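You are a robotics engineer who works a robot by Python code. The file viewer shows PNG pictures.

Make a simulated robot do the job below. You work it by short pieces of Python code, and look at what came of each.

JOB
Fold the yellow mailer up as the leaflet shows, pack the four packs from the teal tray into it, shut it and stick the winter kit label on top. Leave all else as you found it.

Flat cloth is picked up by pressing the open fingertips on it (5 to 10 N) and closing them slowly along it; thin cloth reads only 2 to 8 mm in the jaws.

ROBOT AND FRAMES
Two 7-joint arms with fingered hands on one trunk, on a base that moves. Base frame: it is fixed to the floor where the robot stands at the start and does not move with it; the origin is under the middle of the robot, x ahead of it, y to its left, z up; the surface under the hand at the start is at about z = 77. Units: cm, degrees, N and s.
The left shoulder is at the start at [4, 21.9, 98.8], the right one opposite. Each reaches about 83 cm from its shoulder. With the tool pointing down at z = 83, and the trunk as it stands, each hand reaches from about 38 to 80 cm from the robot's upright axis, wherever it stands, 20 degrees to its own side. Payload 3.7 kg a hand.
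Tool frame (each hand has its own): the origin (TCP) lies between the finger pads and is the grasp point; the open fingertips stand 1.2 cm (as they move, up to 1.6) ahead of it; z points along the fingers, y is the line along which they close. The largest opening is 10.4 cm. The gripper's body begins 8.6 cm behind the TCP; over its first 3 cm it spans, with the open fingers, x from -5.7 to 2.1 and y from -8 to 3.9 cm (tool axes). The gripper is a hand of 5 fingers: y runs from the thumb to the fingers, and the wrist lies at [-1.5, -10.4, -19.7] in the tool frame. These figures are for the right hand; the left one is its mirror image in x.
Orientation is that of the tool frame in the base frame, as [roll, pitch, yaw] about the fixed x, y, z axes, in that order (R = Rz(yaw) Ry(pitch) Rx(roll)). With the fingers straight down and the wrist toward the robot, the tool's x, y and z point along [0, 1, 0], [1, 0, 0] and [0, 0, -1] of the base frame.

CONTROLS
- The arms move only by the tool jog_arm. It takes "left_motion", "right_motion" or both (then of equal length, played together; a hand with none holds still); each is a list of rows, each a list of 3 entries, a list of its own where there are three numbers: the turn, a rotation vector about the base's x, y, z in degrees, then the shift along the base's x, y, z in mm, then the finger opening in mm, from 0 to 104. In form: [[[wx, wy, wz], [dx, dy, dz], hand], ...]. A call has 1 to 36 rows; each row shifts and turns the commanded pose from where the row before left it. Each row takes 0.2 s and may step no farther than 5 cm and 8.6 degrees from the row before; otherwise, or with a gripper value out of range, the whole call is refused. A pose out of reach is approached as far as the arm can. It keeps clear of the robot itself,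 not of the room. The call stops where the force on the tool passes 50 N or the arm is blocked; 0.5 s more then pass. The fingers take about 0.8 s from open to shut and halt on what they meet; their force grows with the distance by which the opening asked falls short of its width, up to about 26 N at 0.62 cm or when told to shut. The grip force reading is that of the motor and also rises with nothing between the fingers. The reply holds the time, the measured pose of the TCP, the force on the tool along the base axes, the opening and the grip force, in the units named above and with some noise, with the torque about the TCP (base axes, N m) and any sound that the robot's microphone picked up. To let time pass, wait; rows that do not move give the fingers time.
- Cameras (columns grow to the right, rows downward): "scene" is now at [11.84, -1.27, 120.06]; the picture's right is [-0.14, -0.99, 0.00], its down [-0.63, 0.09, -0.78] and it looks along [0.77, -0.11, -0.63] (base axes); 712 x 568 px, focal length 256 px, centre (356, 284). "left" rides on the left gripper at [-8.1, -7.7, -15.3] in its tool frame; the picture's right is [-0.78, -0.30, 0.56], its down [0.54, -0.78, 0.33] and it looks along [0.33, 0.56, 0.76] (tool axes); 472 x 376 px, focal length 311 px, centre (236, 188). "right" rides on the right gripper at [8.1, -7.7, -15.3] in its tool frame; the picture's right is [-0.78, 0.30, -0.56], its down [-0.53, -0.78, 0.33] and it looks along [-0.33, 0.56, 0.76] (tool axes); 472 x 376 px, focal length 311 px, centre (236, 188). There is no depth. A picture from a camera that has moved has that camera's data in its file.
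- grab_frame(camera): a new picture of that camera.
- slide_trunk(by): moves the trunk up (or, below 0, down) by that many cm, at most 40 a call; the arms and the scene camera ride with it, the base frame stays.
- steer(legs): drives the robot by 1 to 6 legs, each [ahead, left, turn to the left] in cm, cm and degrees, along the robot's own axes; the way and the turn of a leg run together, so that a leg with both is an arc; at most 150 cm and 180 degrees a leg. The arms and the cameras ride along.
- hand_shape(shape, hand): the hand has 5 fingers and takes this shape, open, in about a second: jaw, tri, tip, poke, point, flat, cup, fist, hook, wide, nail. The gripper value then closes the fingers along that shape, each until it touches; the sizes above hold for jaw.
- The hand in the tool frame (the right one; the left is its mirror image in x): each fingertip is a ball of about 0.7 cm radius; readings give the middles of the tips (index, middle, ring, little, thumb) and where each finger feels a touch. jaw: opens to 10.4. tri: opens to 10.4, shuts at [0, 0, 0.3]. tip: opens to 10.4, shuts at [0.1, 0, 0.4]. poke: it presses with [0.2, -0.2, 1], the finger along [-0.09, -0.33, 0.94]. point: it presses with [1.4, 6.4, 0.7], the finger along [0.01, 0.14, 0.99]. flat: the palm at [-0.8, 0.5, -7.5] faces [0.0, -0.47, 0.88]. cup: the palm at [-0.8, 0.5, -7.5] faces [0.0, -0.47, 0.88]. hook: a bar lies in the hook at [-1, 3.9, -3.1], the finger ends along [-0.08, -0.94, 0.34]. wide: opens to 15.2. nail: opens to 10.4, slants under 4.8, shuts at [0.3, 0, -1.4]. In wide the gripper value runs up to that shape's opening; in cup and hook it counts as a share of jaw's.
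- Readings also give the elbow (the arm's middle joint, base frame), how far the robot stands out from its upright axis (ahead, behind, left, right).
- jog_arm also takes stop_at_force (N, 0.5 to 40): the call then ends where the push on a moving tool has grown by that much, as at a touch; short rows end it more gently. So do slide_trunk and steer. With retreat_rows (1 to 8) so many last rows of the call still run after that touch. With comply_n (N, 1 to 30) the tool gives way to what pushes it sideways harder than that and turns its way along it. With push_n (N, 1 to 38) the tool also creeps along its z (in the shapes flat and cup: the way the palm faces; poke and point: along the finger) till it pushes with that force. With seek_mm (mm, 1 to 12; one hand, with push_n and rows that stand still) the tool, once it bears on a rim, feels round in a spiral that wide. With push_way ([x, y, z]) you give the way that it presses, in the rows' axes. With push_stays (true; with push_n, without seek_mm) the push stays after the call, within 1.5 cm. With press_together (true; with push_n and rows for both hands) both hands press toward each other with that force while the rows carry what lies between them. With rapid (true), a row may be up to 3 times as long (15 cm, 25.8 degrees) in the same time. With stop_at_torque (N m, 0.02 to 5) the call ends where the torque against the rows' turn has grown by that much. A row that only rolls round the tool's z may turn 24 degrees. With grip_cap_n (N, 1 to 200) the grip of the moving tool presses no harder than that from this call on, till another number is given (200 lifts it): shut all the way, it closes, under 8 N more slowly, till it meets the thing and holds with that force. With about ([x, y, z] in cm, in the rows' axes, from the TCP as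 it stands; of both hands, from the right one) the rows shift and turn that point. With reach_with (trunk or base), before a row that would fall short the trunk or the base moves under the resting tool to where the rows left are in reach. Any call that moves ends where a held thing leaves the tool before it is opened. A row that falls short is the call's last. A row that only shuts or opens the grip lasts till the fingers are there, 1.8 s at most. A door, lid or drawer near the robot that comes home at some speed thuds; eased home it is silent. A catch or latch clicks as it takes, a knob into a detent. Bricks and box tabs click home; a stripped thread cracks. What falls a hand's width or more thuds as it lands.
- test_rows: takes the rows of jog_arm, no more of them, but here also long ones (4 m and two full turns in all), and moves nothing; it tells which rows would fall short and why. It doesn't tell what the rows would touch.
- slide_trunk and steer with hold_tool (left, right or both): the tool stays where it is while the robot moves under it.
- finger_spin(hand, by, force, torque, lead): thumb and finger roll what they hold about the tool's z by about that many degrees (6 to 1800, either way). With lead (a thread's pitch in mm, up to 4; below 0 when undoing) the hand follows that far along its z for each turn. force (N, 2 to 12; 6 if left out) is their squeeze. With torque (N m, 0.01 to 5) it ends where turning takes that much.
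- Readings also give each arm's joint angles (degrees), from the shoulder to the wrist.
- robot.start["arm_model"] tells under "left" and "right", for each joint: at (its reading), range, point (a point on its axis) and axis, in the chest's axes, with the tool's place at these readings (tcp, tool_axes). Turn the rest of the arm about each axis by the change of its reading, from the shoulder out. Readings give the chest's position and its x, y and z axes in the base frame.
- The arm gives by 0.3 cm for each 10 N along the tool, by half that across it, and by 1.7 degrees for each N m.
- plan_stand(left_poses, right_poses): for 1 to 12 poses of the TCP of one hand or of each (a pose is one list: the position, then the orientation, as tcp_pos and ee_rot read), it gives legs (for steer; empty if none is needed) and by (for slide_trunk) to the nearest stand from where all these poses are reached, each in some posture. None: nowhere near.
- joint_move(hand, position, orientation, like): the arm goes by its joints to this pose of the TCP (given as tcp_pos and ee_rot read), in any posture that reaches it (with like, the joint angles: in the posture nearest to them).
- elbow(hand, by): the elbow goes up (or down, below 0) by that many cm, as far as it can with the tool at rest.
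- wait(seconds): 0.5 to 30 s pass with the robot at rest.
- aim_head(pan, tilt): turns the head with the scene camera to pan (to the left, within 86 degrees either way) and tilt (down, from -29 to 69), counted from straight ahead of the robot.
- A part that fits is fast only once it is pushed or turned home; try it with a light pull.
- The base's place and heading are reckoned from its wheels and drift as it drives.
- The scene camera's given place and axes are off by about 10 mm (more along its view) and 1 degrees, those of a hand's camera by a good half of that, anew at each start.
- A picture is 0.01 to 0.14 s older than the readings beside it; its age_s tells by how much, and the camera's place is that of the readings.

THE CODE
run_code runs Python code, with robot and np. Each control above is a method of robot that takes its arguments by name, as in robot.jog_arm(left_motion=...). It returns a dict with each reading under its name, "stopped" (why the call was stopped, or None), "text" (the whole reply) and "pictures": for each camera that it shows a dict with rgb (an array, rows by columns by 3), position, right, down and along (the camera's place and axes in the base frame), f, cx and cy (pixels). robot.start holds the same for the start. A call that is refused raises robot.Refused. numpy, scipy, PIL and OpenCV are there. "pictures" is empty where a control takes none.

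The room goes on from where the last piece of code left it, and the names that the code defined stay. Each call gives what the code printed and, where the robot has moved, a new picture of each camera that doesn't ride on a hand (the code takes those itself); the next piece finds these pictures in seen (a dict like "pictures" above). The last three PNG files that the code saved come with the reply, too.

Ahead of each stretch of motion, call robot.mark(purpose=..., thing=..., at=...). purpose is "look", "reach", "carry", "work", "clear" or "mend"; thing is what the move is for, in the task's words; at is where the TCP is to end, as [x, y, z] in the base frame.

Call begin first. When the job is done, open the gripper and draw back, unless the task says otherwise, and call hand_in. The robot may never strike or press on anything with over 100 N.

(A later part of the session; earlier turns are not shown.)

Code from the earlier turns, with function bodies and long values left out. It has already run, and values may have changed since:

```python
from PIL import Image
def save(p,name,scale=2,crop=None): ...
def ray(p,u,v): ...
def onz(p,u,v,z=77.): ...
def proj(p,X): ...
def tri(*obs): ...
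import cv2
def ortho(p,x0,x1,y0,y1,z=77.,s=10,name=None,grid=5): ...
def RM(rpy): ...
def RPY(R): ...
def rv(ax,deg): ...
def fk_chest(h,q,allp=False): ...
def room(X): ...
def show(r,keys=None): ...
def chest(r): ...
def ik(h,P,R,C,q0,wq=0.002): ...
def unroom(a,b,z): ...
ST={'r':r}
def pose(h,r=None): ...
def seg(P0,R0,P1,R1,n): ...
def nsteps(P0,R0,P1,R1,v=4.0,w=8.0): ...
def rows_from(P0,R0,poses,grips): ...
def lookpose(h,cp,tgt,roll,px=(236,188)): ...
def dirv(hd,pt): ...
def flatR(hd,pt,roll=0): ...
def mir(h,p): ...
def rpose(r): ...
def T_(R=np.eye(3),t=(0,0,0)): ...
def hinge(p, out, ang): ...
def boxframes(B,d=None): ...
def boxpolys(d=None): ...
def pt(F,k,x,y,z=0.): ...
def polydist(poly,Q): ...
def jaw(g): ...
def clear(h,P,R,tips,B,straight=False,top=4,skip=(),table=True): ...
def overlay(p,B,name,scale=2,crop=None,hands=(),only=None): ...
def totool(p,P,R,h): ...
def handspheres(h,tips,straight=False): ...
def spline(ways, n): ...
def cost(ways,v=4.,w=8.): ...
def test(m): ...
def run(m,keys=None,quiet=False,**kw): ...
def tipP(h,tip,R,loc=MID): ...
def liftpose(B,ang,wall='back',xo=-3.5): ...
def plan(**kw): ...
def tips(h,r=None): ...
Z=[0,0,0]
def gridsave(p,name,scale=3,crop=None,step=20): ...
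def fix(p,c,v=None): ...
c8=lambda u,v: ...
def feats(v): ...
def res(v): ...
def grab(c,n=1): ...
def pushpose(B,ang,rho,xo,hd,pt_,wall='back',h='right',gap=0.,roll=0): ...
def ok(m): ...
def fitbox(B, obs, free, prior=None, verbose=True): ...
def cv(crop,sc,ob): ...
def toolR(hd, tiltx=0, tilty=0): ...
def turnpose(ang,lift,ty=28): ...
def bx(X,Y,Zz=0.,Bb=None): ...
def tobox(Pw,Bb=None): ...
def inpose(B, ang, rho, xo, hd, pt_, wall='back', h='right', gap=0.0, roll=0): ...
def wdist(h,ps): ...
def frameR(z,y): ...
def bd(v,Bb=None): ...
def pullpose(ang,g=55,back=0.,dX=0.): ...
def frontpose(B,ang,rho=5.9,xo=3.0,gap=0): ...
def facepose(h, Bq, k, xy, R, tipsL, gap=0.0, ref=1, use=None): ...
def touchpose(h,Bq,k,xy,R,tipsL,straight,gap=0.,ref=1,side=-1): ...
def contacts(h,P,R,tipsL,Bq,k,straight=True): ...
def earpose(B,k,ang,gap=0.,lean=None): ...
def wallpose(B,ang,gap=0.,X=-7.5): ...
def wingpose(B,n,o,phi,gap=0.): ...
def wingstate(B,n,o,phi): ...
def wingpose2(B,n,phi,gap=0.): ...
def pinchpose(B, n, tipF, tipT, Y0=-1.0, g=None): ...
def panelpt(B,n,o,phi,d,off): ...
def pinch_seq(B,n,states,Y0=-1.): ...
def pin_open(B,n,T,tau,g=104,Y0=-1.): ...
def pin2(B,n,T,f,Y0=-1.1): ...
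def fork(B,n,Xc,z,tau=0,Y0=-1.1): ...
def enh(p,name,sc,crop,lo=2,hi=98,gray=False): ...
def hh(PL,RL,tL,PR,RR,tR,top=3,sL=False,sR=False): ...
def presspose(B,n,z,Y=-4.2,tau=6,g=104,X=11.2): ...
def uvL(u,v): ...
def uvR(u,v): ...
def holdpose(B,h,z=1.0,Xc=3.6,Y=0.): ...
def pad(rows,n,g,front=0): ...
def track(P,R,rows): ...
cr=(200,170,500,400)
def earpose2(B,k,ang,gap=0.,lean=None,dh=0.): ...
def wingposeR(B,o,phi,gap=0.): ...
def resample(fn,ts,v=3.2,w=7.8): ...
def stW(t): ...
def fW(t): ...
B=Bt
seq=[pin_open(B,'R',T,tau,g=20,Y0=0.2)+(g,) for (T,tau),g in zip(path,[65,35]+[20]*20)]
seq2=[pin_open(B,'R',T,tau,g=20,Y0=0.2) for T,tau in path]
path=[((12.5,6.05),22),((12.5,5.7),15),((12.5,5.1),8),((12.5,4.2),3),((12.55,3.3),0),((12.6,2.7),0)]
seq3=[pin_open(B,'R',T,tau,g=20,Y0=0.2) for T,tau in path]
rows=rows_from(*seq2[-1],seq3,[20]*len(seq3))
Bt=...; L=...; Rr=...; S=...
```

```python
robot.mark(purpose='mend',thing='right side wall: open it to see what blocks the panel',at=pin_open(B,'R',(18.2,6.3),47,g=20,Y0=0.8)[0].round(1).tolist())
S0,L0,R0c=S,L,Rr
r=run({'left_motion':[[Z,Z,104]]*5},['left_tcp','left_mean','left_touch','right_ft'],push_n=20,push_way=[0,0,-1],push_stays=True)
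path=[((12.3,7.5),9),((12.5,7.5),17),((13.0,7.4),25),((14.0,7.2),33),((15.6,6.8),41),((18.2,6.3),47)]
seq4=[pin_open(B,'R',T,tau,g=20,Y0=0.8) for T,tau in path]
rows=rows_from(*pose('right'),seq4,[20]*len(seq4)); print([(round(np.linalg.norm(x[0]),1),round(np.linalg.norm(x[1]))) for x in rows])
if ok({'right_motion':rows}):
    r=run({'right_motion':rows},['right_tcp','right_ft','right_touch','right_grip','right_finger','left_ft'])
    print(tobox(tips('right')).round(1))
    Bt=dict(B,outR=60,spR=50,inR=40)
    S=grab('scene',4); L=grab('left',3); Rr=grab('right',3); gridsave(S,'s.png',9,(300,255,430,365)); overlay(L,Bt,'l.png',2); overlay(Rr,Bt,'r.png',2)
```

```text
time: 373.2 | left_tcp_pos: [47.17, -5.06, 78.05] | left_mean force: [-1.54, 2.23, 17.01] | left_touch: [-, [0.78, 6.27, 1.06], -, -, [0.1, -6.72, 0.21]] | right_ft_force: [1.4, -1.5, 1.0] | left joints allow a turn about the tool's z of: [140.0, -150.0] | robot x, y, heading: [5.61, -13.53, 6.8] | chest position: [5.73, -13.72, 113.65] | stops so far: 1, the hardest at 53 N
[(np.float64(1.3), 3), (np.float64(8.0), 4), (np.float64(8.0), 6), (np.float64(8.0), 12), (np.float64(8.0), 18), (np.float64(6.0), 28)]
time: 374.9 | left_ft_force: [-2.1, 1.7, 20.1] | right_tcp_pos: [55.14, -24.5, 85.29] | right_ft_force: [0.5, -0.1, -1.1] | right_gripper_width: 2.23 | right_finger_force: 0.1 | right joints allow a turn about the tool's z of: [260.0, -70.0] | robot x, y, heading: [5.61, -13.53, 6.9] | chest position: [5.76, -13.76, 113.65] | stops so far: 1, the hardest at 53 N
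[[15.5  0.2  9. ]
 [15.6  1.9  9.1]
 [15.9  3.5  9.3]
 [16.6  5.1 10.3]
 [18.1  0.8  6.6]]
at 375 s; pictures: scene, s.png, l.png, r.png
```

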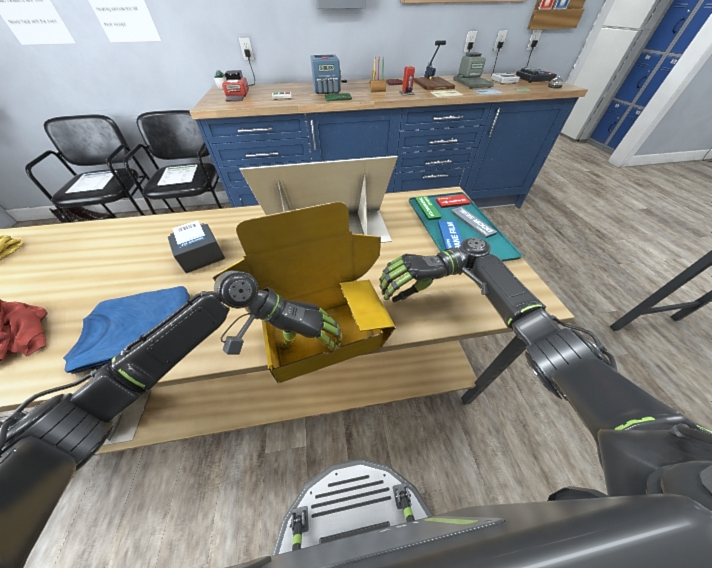

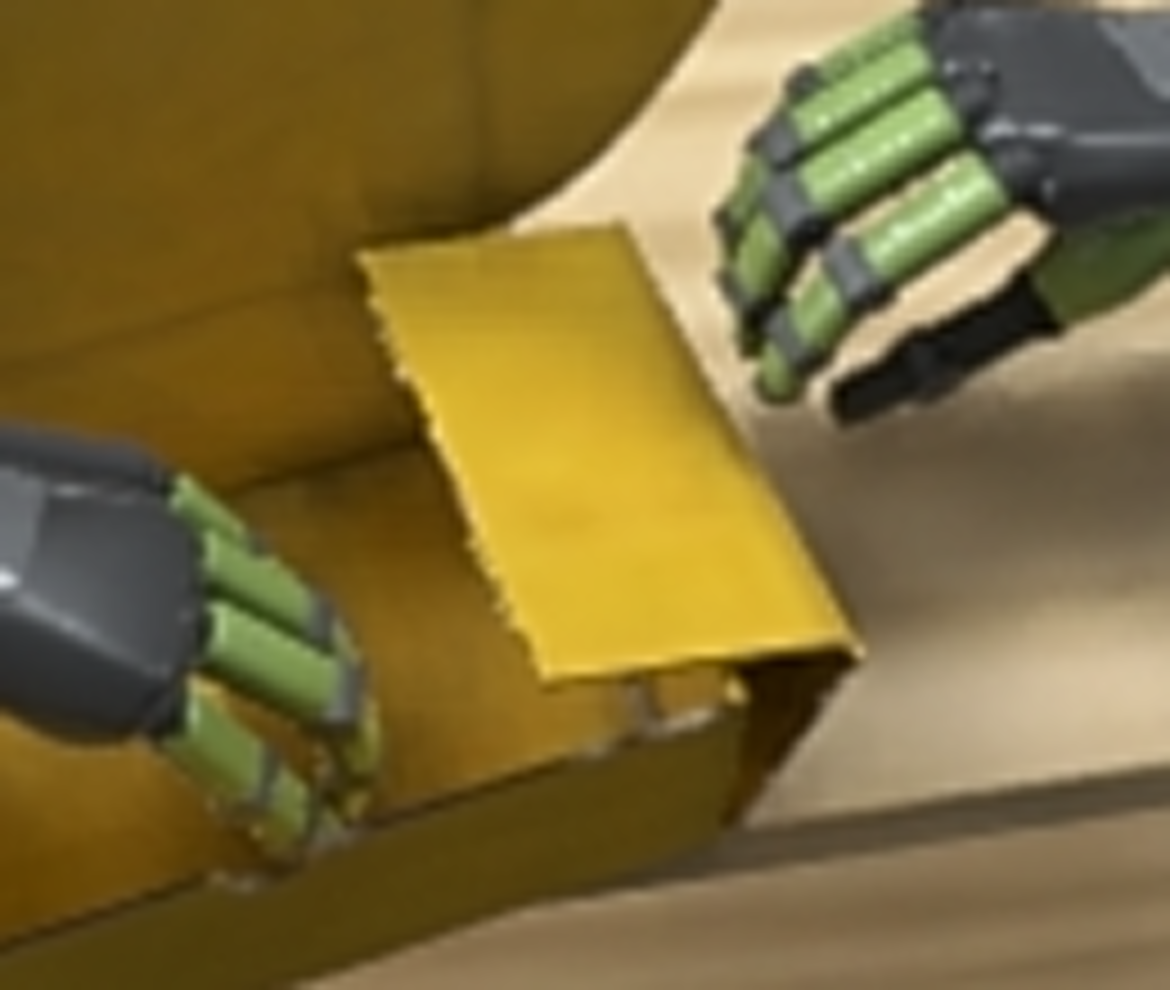

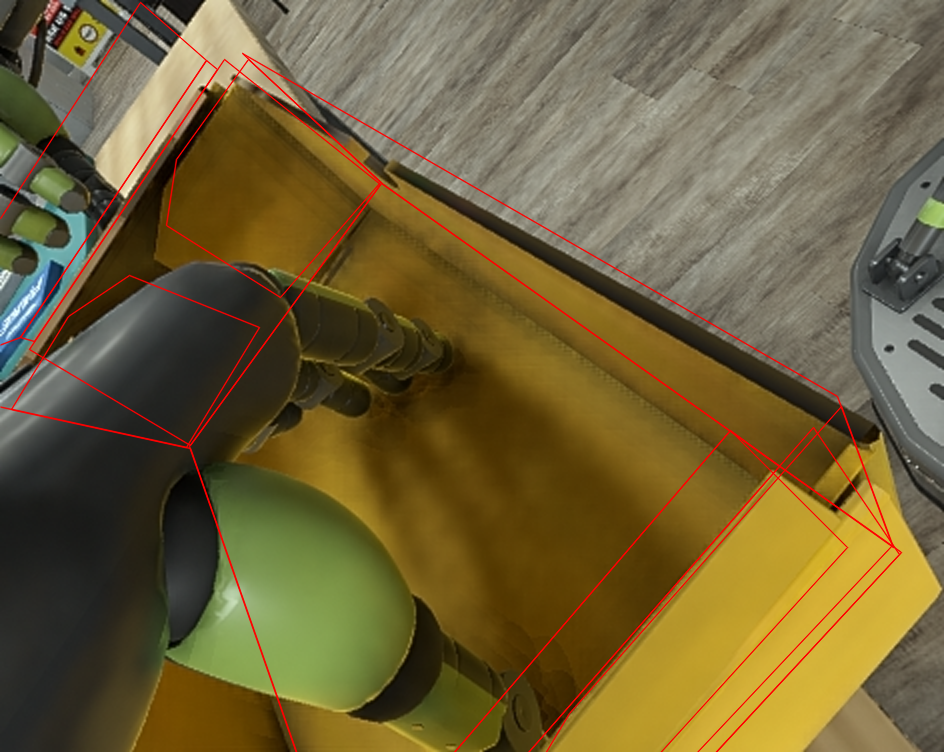

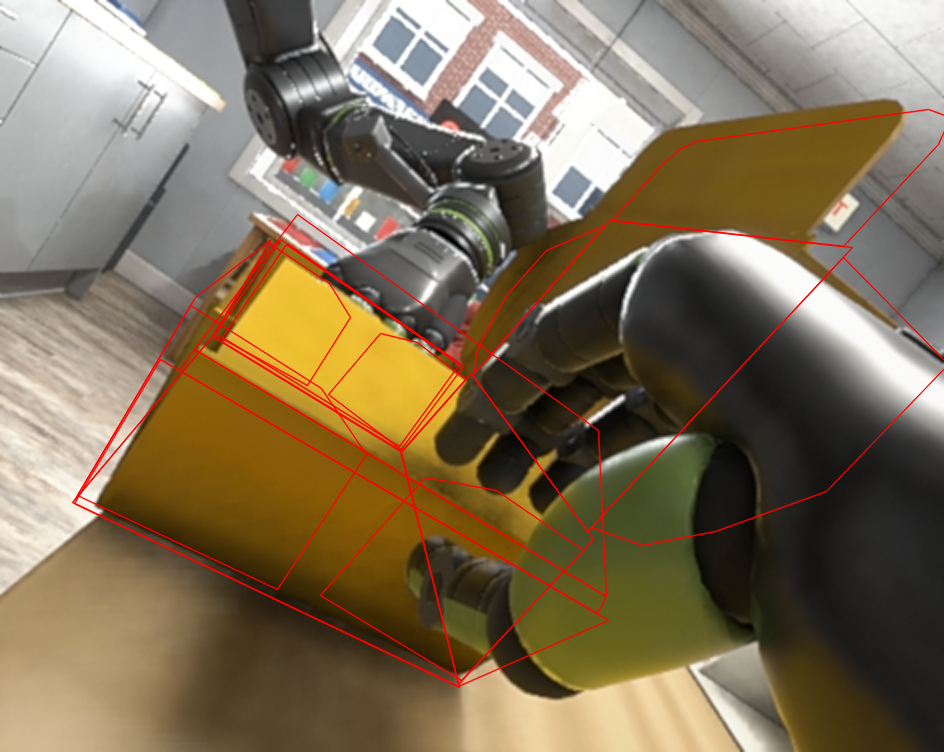

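```python
L=grab('left',10)
crs=(300,255,430,365)
obs=[(S,cv(crs,9,{('inR',7.25,7.6):(545,681),('inR',-7.25,7.6):(357,257),('outR',7.75,8.05):(862,655),('outR',-7.75,8.05):(622,224),('base',11.95,-7.8):(727,826),('front',-11.8,7.7):(745,700)})),
     (L,cv((0,0),2,{('inL',-7.25,0):(774,472),('base',-11.95,-7.8):(939,592),('front',11.8,7.7):(877,432),('front',-11.8,7.7):(236,78)})),
     (Rr,cv((0,0),2,{('inR',7.25,7.6):(288,257),('outR',7.75,8.05):(200,352),('base',11.95,-7.8):(97,505),('base',11.95,7.8):(461,675),('flap',10.75,0):(808,235)}))]
print(boxframes(B)['front'][:3,0]@bd([1,0,0]),boxframes(B)['flap'][:3,0]@bd([1,0,0]))
Bt=fitbox(dict(Bt,outR=66),obs,['x','y','yaw','outR','inR','front','back'])
overlay(L,Bt,'l.png',2); overlay(grab('scene',2),Bt,'s.png',4,cr)
im=np.asarray(L['rgb']).astype(float)[20:230,0:200]; im=(np.clip(im/140,0,1)**0.6*255).astype(np.uint8)
Image.fromarray(cv2.resize(im,None,fx=5,fy=5,interpolation=cv2.INTER_CUBIC)).save('l2.png')
for a in (85,95,105,120):
    F=boxframes(dict(Bt,ebR=a)); print(a,[((proj(L,pt(F,'ebR',*q))-[0,20])*5).round() for q in [(-7.2,4.6),(-6,7.05),(-0.2,7.05)]])
```

```text
-0.9999999999999998 1.0
{'x': 50.03, 'y': -7.38, 'yaw': -73.51, 'outR': 66.35, 'inR': 50.98, 'front': 87.95, 'back': 88.4} res [1.2 0.  1.  1.2 0.3 0.2 0.  0.7 0.9 1.7 0.8 0.1 0.4 0.1 0.9 2.4 0.7 1.  0.4 1.4 0.6 0.2 1.6 1.  0.4 0.9 1.4 0.4 1.6 1.1]
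85 [array([181., 721.]), array([339., 621.]), array([651., 758.])]
95 [array([186., 745.]), array([351., 652.]), array([671., 789.])]
105 [array([186., 776.]), array([357., 697.]), array([685., 831.])]
120 [array([177., 838.]), array([352., 789.]), array([694., 914.])]
at 375 s; pictures: l.png, s.png, l2.png
```

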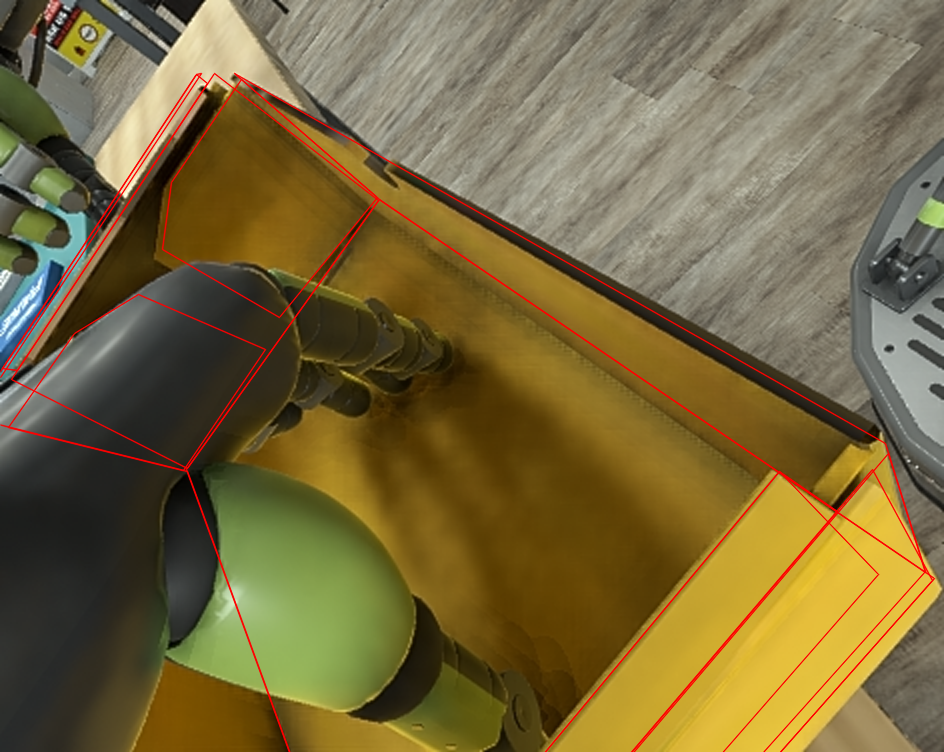

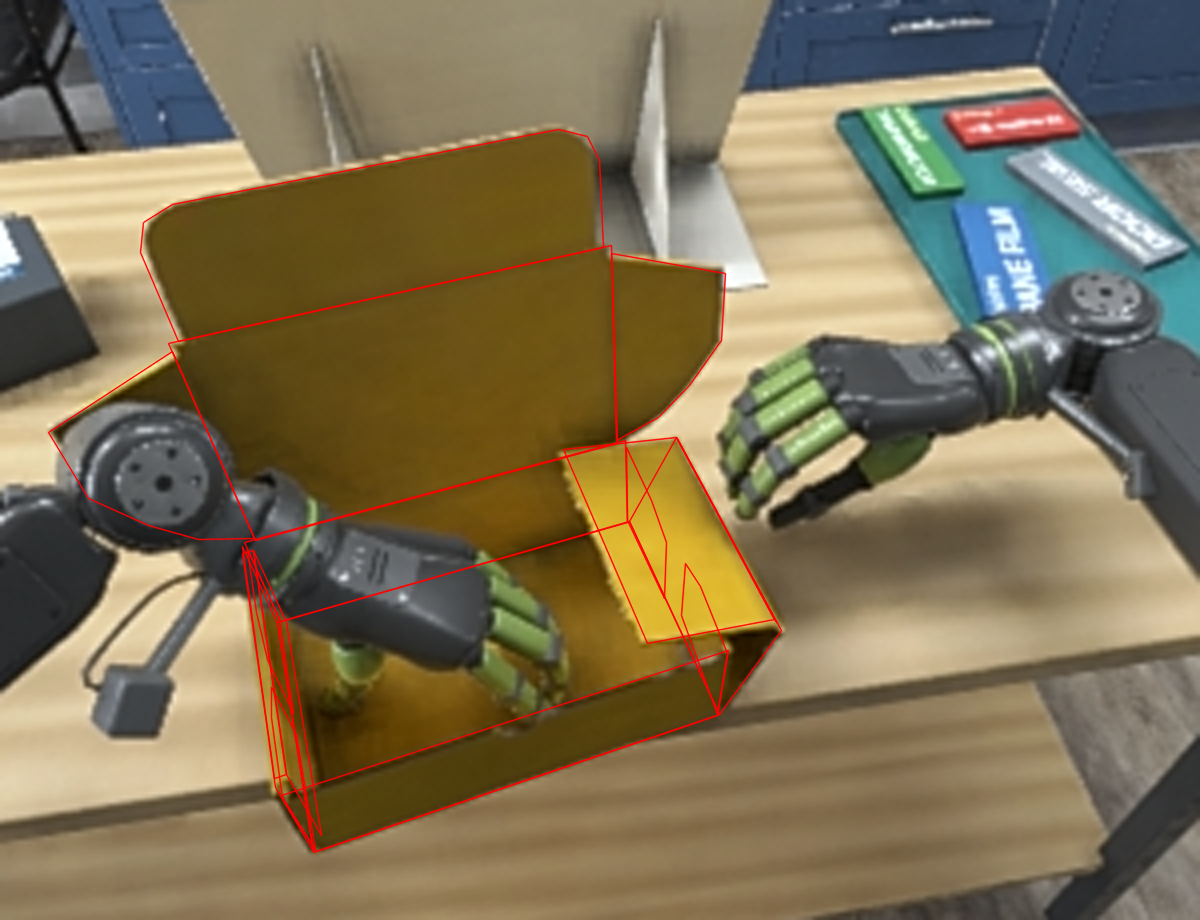

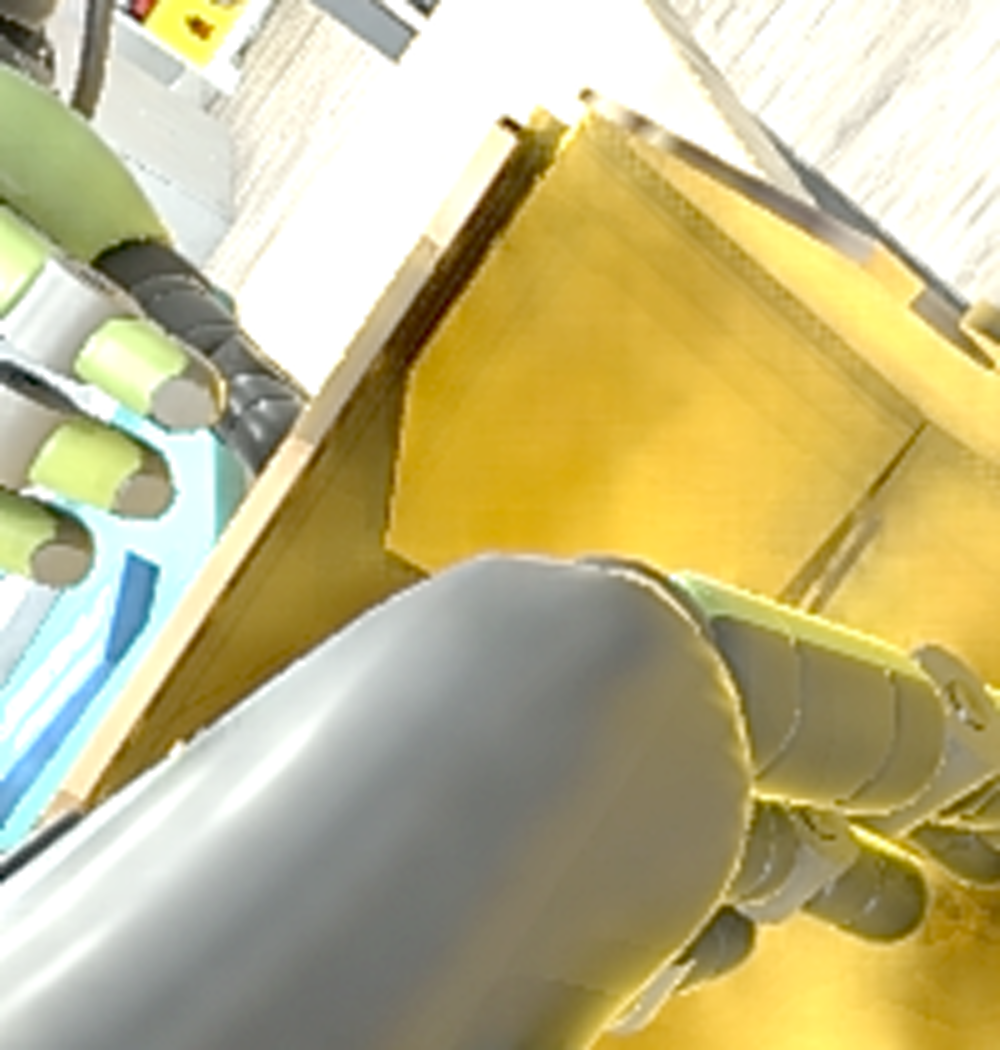

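```python
B=dict(Bt,ebR=95,efR=86)
print(tobox(tips('left')).round(1))
PL,RL=pose('left'); TL=np.array(ST['r']['left_fingertips'])*[-1,1,1]
for phi in (95,105,115,125,135):
    Bq=dict(B,outR=90,spR=phi*0.5,inR=phi*0.5); print(phi,clear('left',PL,RL,TL,Bq,top=2,skip=[k for k in boxpolys() if k!='inR'],table=False))
def thumbarc(o,r=6.3,off=0.75): o=np.radians(o); return (11.95+r*np.cos(o)+off*np.sin(o),r*np.sin(o)-off*np.cos(o))
g=24
path=[((16.9,5.4),53),(thumbarc(66),55),(thumbarc(74),53),(thumbarc(82),49),(thumbarc(89),44),((12.55,6.3),38)]
seq5=[pin_open(B,'R',T,tau,g=g,Y0=0.2) for T,tau in path]
for (P,R),o in zip(seq5,(66,66,74,82,89,90)): print(o,clear('right',P,R,jaw(g),dict(B,outR=o),top=3),wdist('right',[(P,R)]))
rows=rows_from(*pose('right'),seq5,[g]*len(seq5)); print([(round(np.linalg.norm(x[0]),1),round(np.linalg.norm(x[1]))) for x in rows],ok({'right_motion':rows}))
```

```text
[[ 2.3 -4.6  0.8]
 [ 3.1 -3.2  0.7]
 [ 3.6 -1.6  1.2]
 [ 3.8 -0.2  3.2]
 [-9.1  0.7  0.6]]
95 [(1.1, 'inR', 'lit')]
105 [(0.5, 'inR', 'lit')]
115 [(0.4, 'inR', 'lit')]
125 [(0.8, 'inR', 'ring')]
135 [(1.4, 'inR', 'ring')]
66 [(-0.4, 'inR', 'midtip'), (-0.1, 'spR', 'idxtip'), (0.6, 'outR', 'midtip')] [57.]
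66 [(-0.6, 'inR', 'midtip'), (-0.0, 'outR', 'thtip'), (1.1, 'spR', 'thtip')] [57.]
74 [(-0.3, 'inR', 'midtip'), (-0.0, 'outR', 'thtip'), (1.1, 'spR', 'ringtip')] [56.]
82 [(-0.1, 'inR', 'midtip'), (-0.0, 'outR', 'thtip'), (1.0, 'efR', 'thtip')] [55.]
89 [(-0.0, 'inR', 'midtip'), (-0.0, 'outR', 'thtip'), (0.5, 'efR', 'thtip')] [53.]
90 [(-0.2, 'inR', 'midtip'), (-0.2, 'outR', 'thtip'), (0.4, 'efR', 'thtip')] [52.]
[(np.float64(6.2), 21), (np.float64(2.0), 16), (np.float64(2.0), 9), (np.float64(4.0), 10), (np.float64(5.0), 9), (np.float64(6.0), 4)] True
at 375 s; pictures: scene
```

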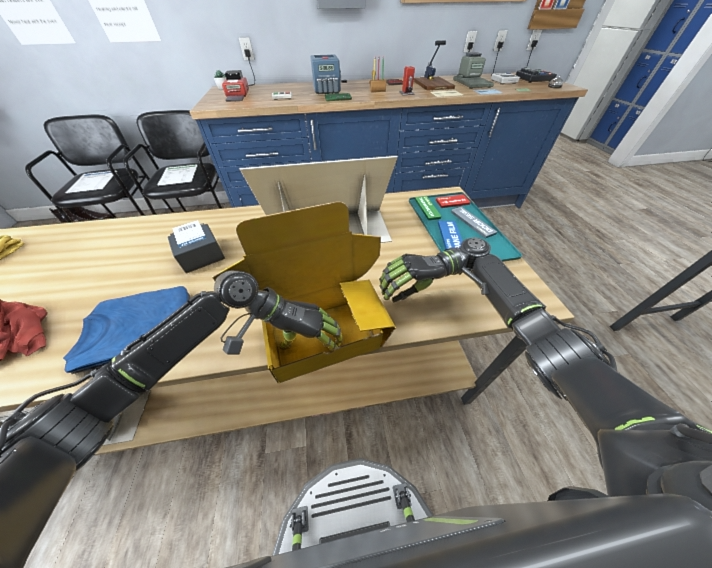

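```python
robot.mark(purpose='mend',thing='hold on the base, clear of the inner panel',at=(pose('left')[0]+bd([-0.7,0.5,0])).round(1).tolist())
d=bd([-4,3,0]).tolist()
r=run({'left_motion':[[Z,[0,0,20],104],[[0,0,8],d,104],[[0,0,8],d,104]]},['left_tcp','left_ft','left_touch'])
print(tobox(tips('left')).round(1))
r=run({'left_motion':[[Z,[0,0,-5],104]]+[[Z,Z,104]]*5},['left_tcp','left_mean','left_touch','left_mom'],push_n=22,push_way=[0,0,-1],push_stays=True)
print(tobox(tips('left')).round(1))
path[0]=((17.0,5.9),53); path[1]=(thumbarc(66,6.5),57); path[2]=(thumbarc(74,6.5),55); path[3]=(thumbarc(82,6.5),50); path[4]=(thumbarc(89,6.5),44); path[5]=((12.55,6.5),38)
seq5=[pin_open(B,'R',T,tau,g=g,Y0=0.2) for T,tau in path]
rows=rows_from(*pose('right'),seq5,[g]*len(seq5))
if ok({'right_motion':rows}):
    robot.mark(purpose='work',thing='right side wall: push it upright',at=seq5[-1][0].round(1).tolist())
    r=run({'right_motion':rows},['right_tcp','right_ft','right_touch','right_grip','right_finger','left_ft'])
    print(tobox(tips('right')).round(1))
    Bt=dict(B,outR=90)
    S=grab('scene',2); L=grab('left',3); Rr=grab('right',3); overlay(S,Bt,'s.png',4,cr); overlay(L,Bt,'l.png',2); overlay(Rr,Bt,'r.png',2)
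```

```text
time: 376.4 | left_tcp_pos: [47.38, -4.01, 78.86] | left_ft_force: [0.3, 0.3, -0.5] | left joints allow a turn about the tool's z of: [160.0, -130.0] | robot x, y, heading: [5.61, -13.53, 6.8] | chest position: [5.92, -13.75, 113.52] | stops so far: 1, the hardest at 53 N
[[ 1.7 -2.8  1.7]
 [ 2.  -1.2  1.6]
 [ 2.1  0.5  2. ]
 [ 1.9  1.9  4. ]
 [-9.8 -0.9  1. ]]
time: 378.1 | left_tcp_pos: [47.54, -4.39, 78.18] | left_mean force: [-1.61, -3.19, 19.86] | left_moment: [1.08, 0.28, 0.04] | left_touch: [-, [0.57, 6.29, 1.16], -, -, [-0.29, -6.78, 0.59]] | left joints allow a turn about the tool's z of: [150.0, -130.0] | robot x, y, heading: [5.61, -13.53, 6.9] | chest position: [5.83, -13.91, 113.61] | stops so far: 1, the hardest at 53 N
[[ 2.1 -2.7  0.8]
 [ 2.5 -1.2  0.8]
 [ 2.5  0.5  1.2]
 [ 2.4  1.9  3.2]
 [-9.8 -1.   0.7]]
time: 380.1 | left_ft_force: [-2.8, 0.8, 22.0] | right_tcp_pos: [53.67, -18.19, 85.35] | right_ft_force: [-0.2, -5.6, 0.4] | right_gripper_width: 2.46 | right_finger_force: 0.1 | right_touch: [-, -, -, -, [0.1, -1.83, 0.66]] | right joints allow a turn about the tool's z of: [230.0, -100.0] | robot x, y, heading: [5.61, -13.54, 6.8] | chest position: [5.83, -13.92, 113.61] | stops so far: 1, the hardest at 53 N
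[[ 9.7 -0.3  9. ]
 [ 9.6  1.6  9. ]
 [ 9.9  3.3  9.2]
 [10.5  4.8 10.4]
 [13.   0.4  6.4]]
at 380 s; pictures: scene, s.png, l.png, r.png
```

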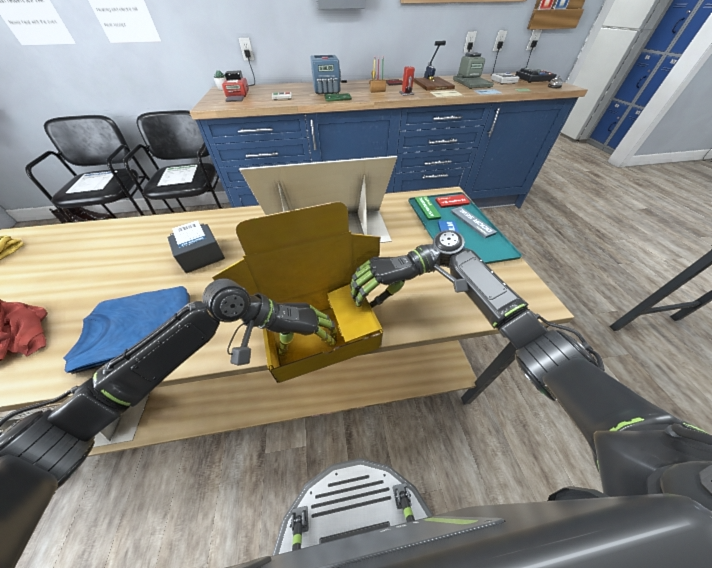

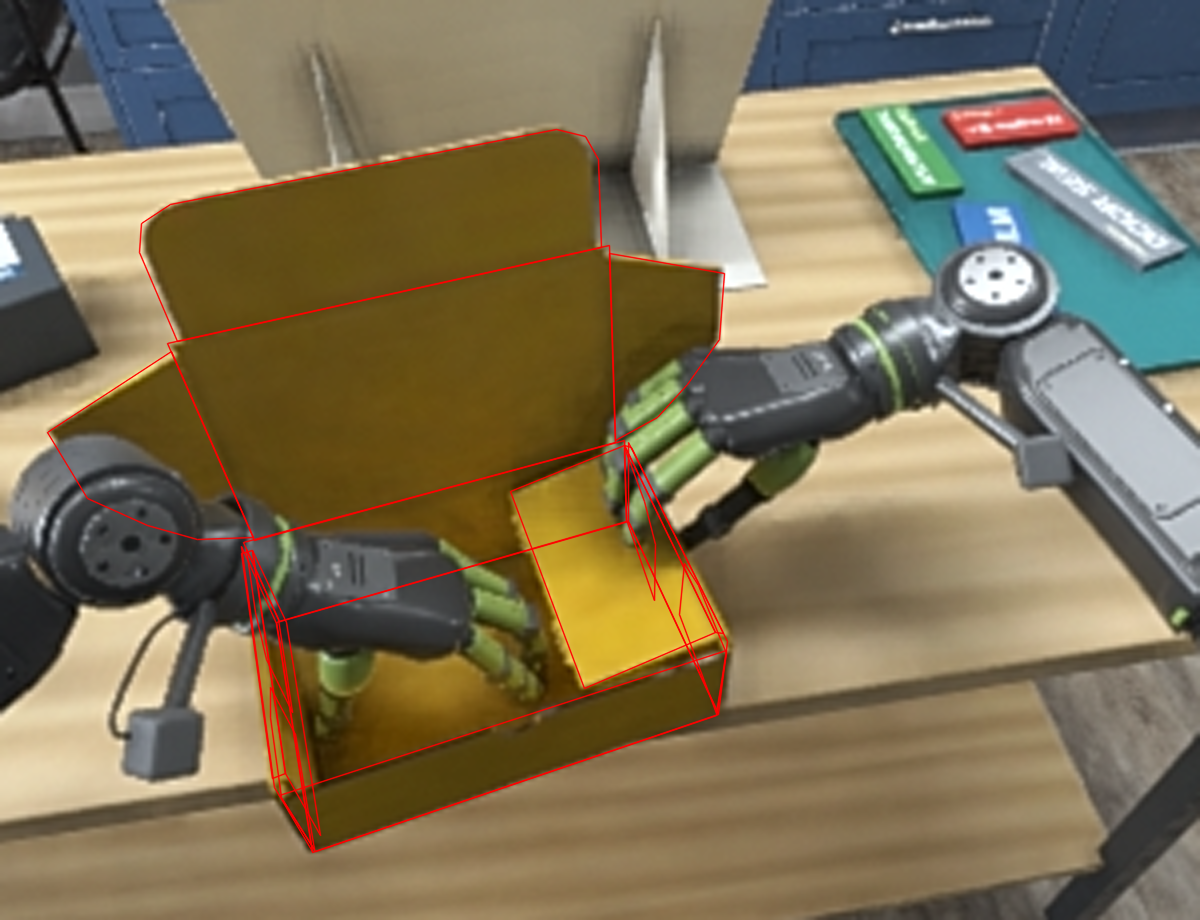

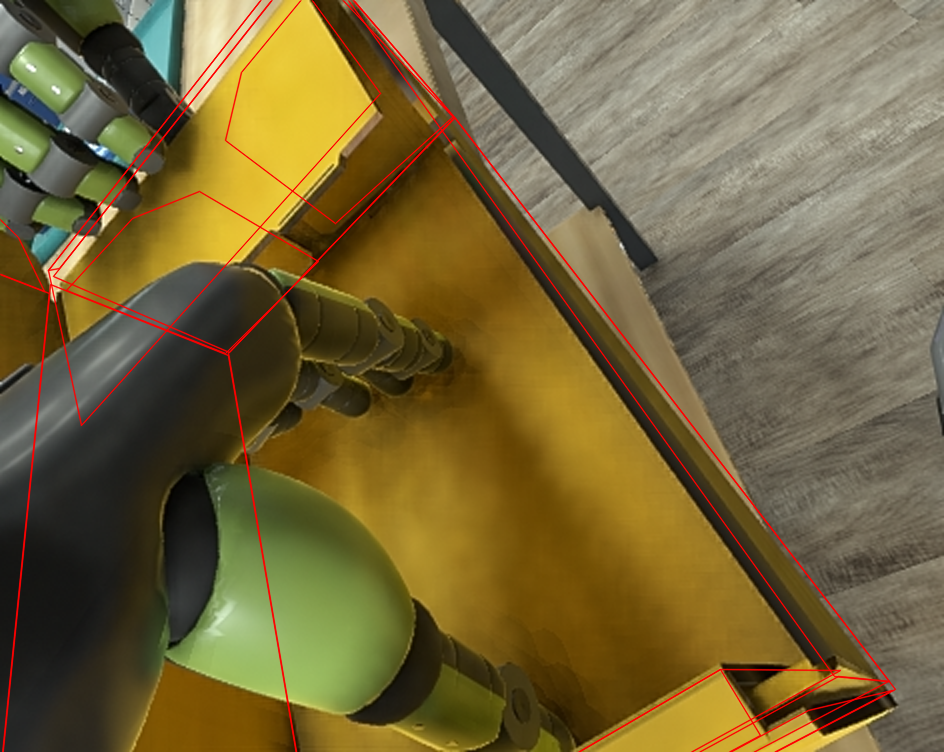

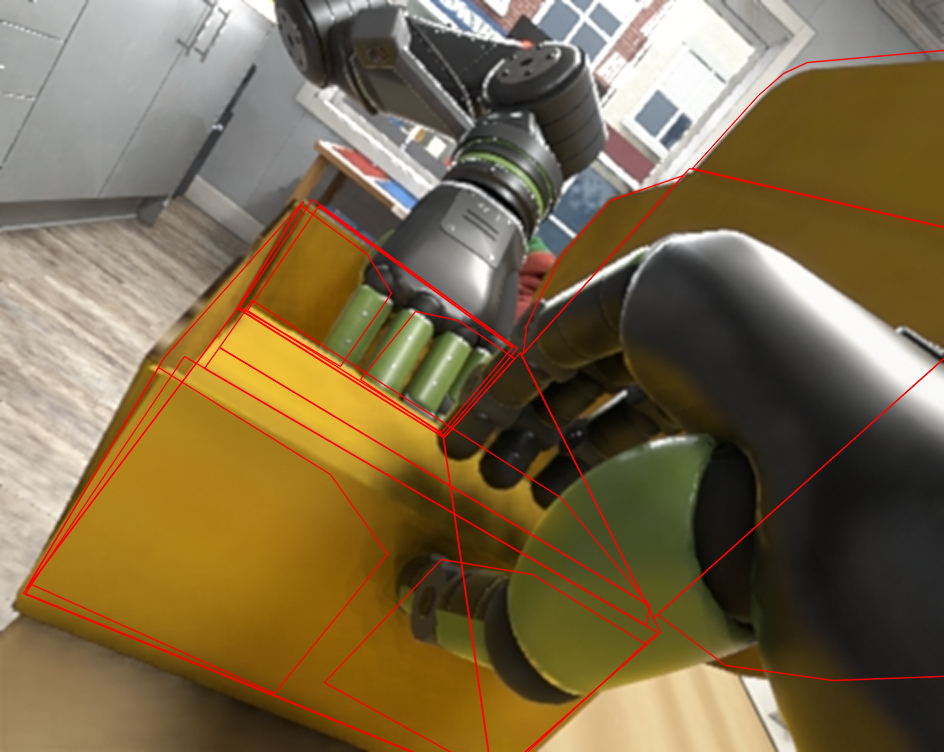

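```python
path=[((12.35,6.5),31),((12.3,6.4),24),((12.3,6.15),17),((12.3,5.7),10),((12.3,5.0),5),((12.35,4.0),2),((12.45,2.8),0)]
seq6=[pin_open(B,'R',T,tau,g=g,Y0=0.2) for T,tau in path]
rows=rows_from(*seq5[-1],seq6,[g]*len(seq6))
if ok({'right_motion':rows}):
    robot.mark(purpose='work',thing='right side wall: roll the inner panel down',at=seq6[-1][0].round(1).tolist())
    r=run({'right_motion':rows},['right_tcp','right_ft','right_touch','right_grip','right_finger','left_ft'],stop_at_force=20)
    print(tobox(tips('right')).round(1))
    Bt=dict(B,outR=90,spR=60,inR=100)
    S=grab('scene',2); L=grab('left',3); Rr=grab('right',3); overlay(S,Bt,'s.png',4,cr); overlay(L,Bt,'l.png',2); overlay(Rr,Bt,'r.png',2)
```

```text
time: 382.8 | left_ft_force: [-2.4, 2.7, 23.4] | right_tcp_pos: [53.22, -17.57, 80.72] | right_ft_force: [1.9, -5.2, 6.4] | right_gripper_width: 2.37 | right_finger_force: 4.2 | right_touch: [[0.56, 1.15, 0.59], [-1.09, 1.16, 0.65], [-2.63, 1.1, 0.23], -, [0.11, -1.73, 0.3]] | right joints allow a turn about the tool's z of: [140.0, -130.0] | robot x, y, heading: [5.61, -13.53, 6.9] | chest position: [5.73, -13.77, 113.49] | stops so far: 1, the hardest at 53 N
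[[ 8.9 -0.5  3.1]
 [ 8.9  1.2  3.1]
 [ 9.1  2.9  3.5]
 [ 9.1  4.4  4.7]
 [13.   0.3  3.1]]
at 383 s; pictures: scene, s.png, l.png, r.png
```

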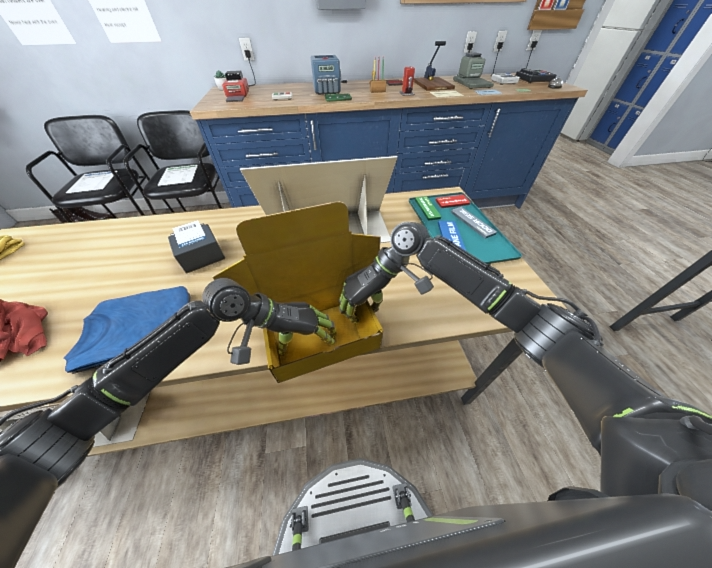

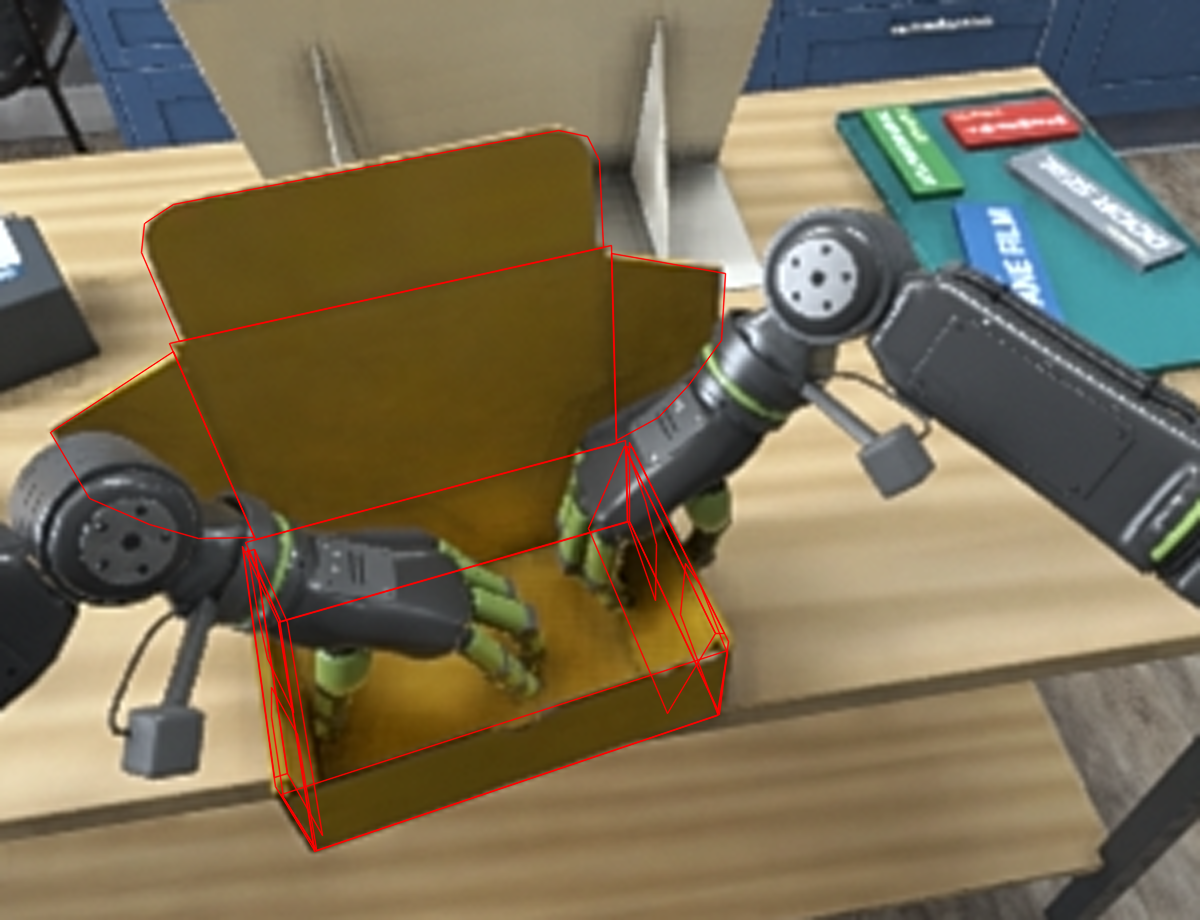

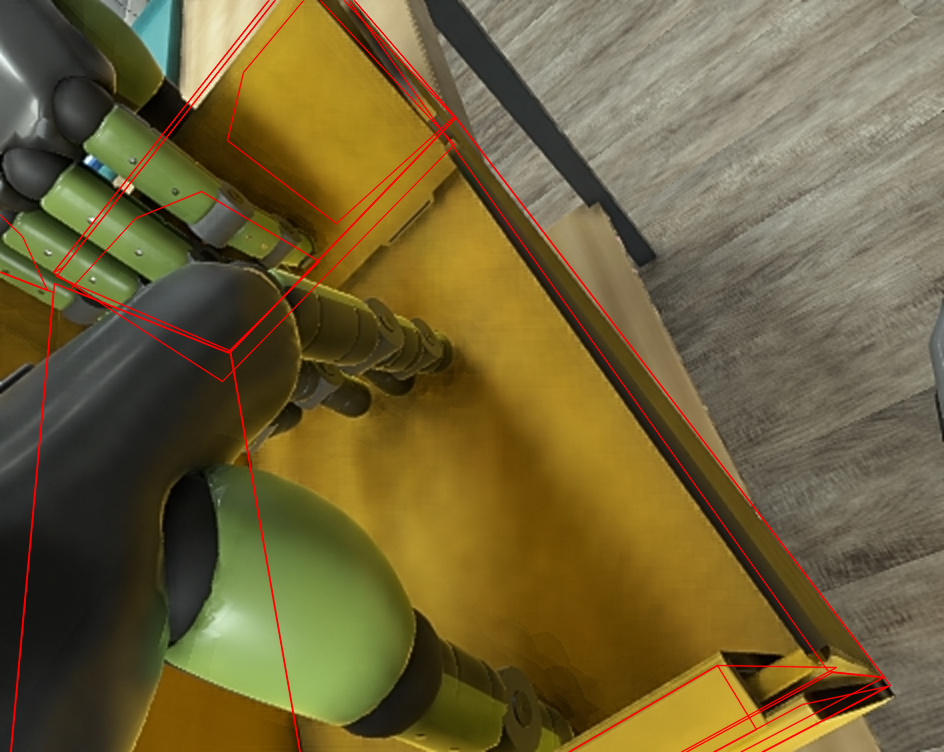

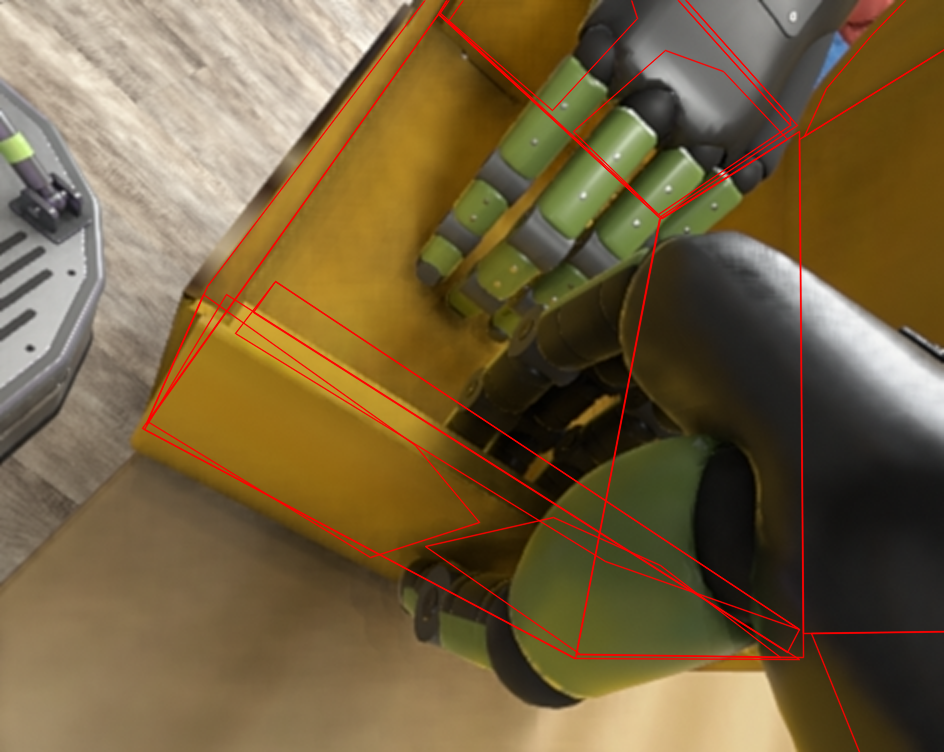

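```python
d=bd([3.0,0,0]).tolist()
r=run({'right_motion':[[Z,d,0]]*4+[[Z,Z,0]]*3},['right_tcp','right_mean','right_touch','right_grip','right_finger','left_ft'],grip_cap_n=10)
print(tobox(tips('right')).round(2))
Bt=dict(B,outR=90,spR=70,inR=110)
L=grab('left',4); Rr=grab('right',4); gridsave(L,'l.png',5,(80,0,300,180)); overlay(Rr,Bt,'r.png',2); gridsave(Rr,'r2.png',12,(70,125,160,200))
```

```text
time: 384.4 | left_ft_force: [-2.0, 2.0, 22.4] | right_tcp_pos: [53.5, -18.22, 80.5] | right_mean force: [0.21, 4.65, 2.67] | right_gripper_width: 2.4 | right_finger_force: 10.2 | right_touch: [[0.6, 1.33, 0.5], [-1.16, 1.27, 0.48], [-2.8, 1.22, 0.25], -, [-0.02, -1.09, 0.26]] | right joints allow a turn about the tool's z of: [140.0, -130.0] | robot x, y, heading: [5.61, -13.52, 6.9] | chest position: [5.8, -13.76, 113.61] | stops so far: 1, the hardest at 53 N
[[ 9.56 -0.41  2.88]
 [ 9.6   1.29  2.85]
 [ 9.64  3.03  3.17]
 [ 9.92  4.45  4.5 ]
 [13.05  0.28  3.01]]
at 385 s; pictures: scene, l.png, r.png, r2.png
```

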